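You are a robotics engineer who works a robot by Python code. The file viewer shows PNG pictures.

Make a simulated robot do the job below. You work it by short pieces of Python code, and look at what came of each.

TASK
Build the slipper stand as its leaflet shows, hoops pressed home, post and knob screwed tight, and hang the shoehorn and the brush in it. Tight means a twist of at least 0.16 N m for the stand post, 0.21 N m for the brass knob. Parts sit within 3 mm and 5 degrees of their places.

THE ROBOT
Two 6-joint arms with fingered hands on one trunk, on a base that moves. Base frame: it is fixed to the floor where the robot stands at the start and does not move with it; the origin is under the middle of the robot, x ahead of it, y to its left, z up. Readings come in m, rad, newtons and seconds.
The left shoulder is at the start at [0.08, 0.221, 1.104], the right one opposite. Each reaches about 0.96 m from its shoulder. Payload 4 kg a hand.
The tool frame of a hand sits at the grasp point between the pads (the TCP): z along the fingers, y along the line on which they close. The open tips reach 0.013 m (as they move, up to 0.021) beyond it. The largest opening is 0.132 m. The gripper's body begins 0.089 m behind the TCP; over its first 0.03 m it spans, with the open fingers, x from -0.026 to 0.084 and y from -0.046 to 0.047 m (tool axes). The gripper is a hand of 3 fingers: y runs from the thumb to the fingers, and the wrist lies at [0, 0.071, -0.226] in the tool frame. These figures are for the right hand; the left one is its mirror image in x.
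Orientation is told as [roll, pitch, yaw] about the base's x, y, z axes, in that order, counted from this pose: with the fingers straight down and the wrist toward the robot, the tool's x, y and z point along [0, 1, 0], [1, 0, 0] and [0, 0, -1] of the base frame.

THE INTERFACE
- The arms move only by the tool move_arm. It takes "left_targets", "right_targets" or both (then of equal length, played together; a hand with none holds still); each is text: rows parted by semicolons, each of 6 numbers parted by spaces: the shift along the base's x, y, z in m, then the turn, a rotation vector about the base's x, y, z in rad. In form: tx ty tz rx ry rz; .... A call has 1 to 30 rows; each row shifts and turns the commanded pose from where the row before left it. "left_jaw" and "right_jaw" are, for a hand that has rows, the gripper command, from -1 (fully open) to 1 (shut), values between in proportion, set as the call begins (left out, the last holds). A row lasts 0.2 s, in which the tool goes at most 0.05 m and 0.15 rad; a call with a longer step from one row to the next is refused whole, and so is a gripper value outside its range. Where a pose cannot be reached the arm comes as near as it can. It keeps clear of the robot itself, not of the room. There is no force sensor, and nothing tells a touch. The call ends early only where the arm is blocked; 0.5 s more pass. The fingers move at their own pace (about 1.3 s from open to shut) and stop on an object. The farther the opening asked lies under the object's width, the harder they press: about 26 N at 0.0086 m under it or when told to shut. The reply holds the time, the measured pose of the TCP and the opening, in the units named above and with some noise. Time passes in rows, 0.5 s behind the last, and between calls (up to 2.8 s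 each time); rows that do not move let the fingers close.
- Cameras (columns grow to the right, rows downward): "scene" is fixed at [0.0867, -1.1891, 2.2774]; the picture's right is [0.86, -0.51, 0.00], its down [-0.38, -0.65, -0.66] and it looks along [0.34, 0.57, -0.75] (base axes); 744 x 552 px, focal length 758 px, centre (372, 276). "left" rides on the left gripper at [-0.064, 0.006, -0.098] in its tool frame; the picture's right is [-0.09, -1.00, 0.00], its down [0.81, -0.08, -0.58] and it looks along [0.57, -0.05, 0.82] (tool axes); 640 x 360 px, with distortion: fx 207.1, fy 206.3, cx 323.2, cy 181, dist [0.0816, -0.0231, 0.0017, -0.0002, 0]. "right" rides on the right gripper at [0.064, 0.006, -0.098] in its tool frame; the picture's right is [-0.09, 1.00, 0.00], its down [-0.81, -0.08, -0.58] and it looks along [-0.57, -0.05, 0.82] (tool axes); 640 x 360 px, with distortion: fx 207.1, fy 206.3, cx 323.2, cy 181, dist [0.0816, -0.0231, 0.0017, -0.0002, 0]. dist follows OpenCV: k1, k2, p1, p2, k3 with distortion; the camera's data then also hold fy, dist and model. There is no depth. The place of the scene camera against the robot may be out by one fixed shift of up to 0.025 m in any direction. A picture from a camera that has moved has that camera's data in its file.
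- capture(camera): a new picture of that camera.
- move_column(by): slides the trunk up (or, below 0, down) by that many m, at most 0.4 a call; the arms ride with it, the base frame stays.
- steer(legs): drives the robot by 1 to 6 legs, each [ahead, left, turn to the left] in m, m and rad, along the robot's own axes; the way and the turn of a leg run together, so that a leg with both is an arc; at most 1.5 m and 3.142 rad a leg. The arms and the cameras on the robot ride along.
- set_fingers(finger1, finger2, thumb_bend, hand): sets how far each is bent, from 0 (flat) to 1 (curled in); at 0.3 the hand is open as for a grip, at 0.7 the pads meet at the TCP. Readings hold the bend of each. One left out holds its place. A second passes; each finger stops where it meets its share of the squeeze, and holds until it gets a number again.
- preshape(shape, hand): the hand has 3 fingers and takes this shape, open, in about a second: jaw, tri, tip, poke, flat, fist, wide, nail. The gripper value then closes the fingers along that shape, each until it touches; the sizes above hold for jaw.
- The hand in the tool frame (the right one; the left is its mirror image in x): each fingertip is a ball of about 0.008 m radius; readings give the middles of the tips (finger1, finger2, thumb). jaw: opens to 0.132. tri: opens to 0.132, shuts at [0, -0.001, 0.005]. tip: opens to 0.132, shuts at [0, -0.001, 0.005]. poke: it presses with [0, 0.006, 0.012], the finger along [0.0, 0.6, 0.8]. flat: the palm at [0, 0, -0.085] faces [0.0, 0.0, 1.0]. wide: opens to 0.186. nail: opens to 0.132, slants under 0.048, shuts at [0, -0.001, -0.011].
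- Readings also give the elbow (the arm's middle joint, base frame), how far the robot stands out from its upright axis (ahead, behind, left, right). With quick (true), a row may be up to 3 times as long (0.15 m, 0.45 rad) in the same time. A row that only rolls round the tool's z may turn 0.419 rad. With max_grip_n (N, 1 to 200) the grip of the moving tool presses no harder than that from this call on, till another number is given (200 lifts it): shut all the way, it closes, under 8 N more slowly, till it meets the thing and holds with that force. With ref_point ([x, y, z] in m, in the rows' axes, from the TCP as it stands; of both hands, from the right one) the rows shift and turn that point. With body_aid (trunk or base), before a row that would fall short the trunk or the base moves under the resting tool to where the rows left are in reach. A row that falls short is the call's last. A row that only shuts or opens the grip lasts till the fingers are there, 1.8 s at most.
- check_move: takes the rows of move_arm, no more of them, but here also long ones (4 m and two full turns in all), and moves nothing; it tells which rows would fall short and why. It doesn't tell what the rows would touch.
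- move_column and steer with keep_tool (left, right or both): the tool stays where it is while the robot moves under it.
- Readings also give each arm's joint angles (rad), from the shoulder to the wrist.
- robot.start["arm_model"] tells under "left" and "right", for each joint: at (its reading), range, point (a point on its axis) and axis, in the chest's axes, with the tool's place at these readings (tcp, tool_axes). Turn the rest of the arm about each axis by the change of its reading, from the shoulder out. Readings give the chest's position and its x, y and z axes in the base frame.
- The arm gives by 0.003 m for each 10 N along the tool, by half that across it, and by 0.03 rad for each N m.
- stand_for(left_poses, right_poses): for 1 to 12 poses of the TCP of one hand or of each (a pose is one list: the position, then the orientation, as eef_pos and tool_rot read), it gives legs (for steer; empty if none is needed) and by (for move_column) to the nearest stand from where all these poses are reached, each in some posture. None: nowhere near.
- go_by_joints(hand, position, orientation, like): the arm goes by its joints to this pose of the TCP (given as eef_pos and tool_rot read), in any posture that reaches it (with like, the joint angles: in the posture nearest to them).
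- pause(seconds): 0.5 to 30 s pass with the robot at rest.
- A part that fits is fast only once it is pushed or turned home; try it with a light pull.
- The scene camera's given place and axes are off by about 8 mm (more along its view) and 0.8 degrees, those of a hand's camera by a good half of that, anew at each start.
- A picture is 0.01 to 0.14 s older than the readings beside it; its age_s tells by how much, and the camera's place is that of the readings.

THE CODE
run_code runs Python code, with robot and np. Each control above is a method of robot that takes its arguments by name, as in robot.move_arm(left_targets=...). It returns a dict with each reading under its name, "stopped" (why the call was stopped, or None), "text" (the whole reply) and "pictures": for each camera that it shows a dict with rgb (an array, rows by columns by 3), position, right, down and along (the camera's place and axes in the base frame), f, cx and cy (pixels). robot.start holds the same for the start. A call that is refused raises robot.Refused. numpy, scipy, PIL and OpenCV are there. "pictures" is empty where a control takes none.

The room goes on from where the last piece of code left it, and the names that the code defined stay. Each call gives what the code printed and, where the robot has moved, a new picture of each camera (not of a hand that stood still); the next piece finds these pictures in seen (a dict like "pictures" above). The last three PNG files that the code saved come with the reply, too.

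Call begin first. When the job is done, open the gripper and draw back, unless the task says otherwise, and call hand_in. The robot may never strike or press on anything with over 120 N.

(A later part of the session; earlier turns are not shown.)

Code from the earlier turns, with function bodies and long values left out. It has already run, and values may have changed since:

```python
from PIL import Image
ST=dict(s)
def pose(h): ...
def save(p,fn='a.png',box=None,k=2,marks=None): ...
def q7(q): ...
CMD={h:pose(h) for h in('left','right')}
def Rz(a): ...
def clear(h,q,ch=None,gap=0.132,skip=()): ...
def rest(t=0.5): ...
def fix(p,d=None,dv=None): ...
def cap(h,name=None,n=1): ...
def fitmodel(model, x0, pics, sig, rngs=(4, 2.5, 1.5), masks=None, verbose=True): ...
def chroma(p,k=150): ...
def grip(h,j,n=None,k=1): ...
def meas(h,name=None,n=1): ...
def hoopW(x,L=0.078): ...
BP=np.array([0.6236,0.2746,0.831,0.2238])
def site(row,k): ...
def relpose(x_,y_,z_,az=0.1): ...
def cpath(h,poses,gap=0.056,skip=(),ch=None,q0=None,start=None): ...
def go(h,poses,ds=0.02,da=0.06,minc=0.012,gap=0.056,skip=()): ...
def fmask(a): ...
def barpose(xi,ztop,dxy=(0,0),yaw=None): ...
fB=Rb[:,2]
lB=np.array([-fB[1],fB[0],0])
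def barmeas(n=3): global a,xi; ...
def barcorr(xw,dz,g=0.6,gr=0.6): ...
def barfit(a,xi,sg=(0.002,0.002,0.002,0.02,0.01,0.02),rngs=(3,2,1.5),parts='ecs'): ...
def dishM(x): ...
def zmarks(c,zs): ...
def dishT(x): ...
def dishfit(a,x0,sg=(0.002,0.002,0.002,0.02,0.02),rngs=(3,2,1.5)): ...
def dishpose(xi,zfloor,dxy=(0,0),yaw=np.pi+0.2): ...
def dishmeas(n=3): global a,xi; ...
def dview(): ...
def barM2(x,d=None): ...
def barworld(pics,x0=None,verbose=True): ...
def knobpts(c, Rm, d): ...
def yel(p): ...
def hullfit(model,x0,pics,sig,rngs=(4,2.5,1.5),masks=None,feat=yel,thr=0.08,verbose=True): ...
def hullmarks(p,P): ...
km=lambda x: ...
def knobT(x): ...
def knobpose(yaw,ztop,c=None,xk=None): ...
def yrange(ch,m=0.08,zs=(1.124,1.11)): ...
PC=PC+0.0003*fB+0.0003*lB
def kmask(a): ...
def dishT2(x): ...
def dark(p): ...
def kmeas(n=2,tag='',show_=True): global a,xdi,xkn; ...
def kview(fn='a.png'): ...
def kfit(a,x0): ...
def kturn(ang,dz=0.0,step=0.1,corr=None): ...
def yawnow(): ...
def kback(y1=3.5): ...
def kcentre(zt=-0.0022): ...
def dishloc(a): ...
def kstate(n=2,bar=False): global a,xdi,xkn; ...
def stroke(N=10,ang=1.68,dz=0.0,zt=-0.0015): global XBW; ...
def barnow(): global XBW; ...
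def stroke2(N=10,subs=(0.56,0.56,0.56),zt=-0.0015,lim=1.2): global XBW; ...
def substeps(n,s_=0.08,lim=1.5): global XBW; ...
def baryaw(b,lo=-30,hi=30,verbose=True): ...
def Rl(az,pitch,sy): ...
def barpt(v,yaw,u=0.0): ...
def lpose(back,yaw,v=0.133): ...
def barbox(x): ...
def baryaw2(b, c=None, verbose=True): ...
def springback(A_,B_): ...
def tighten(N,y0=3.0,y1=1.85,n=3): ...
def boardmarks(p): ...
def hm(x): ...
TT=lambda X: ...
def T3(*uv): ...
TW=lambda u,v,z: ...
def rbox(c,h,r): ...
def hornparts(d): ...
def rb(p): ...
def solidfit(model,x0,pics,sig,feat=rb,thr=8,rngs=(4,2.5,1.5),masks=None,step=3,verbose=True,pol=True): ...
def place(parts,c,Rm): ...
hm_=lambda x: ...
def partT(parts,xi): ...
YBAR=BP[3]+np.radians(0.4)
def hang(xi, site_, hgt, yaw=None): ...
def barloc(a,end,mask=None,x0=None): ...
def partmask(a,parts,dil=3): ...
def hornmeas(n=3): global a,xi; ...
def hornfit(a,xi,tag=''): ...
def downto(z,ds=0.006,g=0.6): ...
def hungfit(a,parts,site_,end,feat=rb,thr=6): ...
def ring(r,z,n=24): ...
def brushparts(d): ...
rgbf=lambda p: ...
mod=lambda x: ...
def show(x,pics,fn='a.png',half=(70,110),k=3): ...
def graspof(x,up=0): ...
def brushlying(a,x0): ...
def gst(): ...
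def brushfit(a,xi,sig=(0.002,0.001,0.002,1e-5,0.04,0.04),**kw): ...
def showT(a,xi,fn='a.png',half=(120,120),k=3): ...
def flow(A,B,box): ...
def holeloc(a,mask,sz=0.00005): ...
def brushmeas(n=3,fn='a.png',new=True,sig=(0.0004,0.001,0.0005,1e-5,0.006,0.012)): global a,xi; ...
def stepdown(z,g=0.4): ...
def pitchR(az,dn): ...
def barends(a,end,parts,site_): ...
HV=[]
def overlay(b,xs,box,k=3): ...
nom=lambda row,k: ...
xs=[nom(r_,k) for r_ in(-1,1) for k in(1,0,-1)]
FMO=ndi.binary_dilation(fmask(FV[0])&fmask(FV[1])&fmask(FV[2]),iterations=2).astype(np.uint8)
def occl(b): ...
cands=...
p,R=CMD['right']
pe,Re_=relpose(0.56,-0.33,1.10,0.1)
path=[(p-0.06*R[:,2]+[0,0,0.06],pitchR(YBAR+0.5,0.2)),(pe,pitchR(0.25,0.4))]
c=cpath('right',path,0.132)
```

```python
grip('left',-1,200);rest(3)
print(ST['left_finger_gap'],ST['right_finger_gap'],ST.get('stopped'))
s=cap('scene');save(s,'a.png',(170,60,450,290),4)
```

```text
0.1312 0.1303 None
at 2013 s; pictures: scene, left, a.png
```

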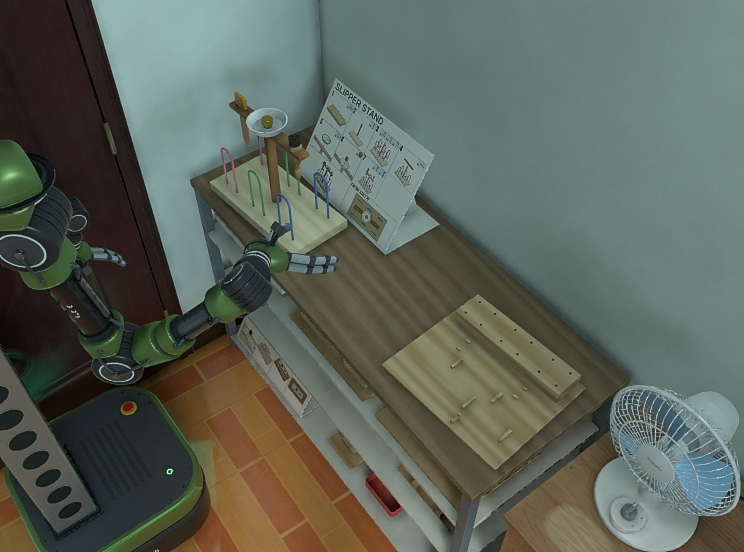

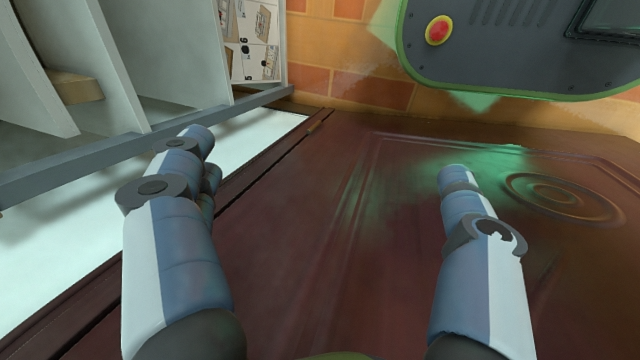

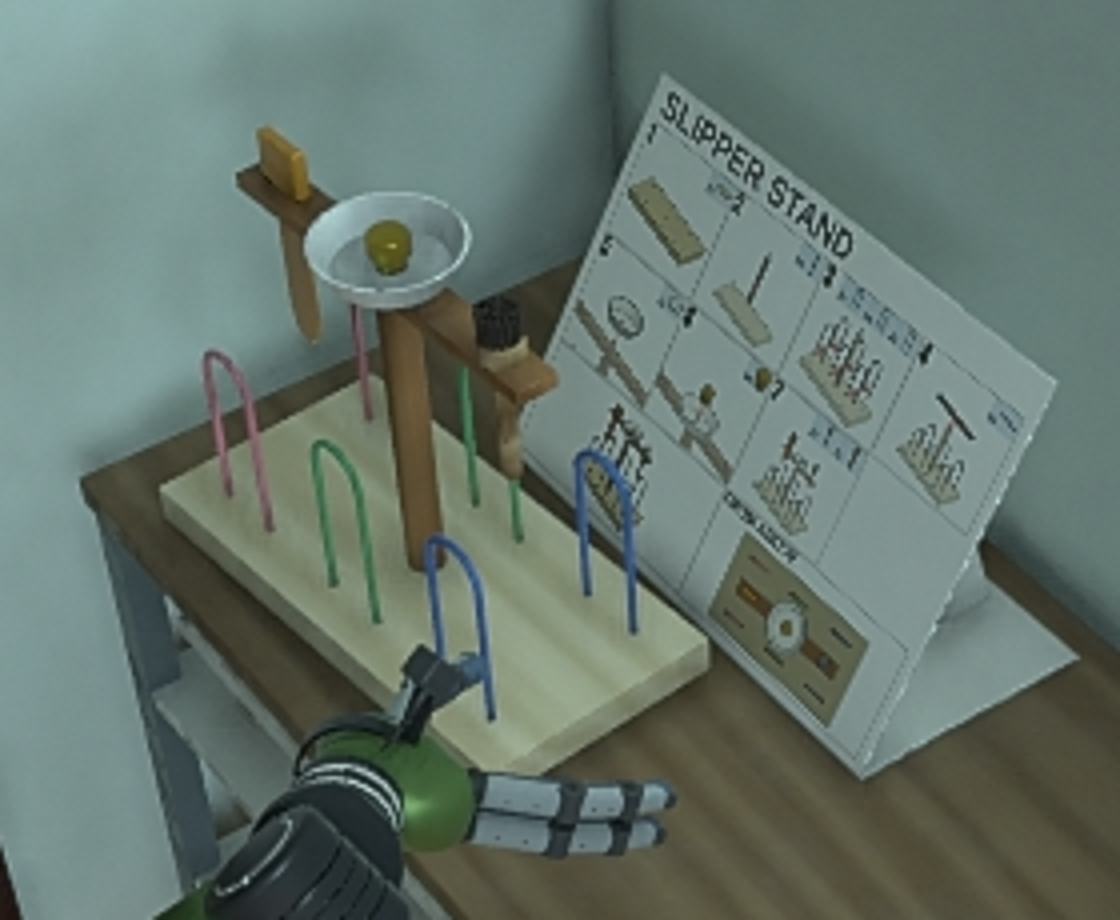

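Request:
hand_in()

```text
Handed in.
```

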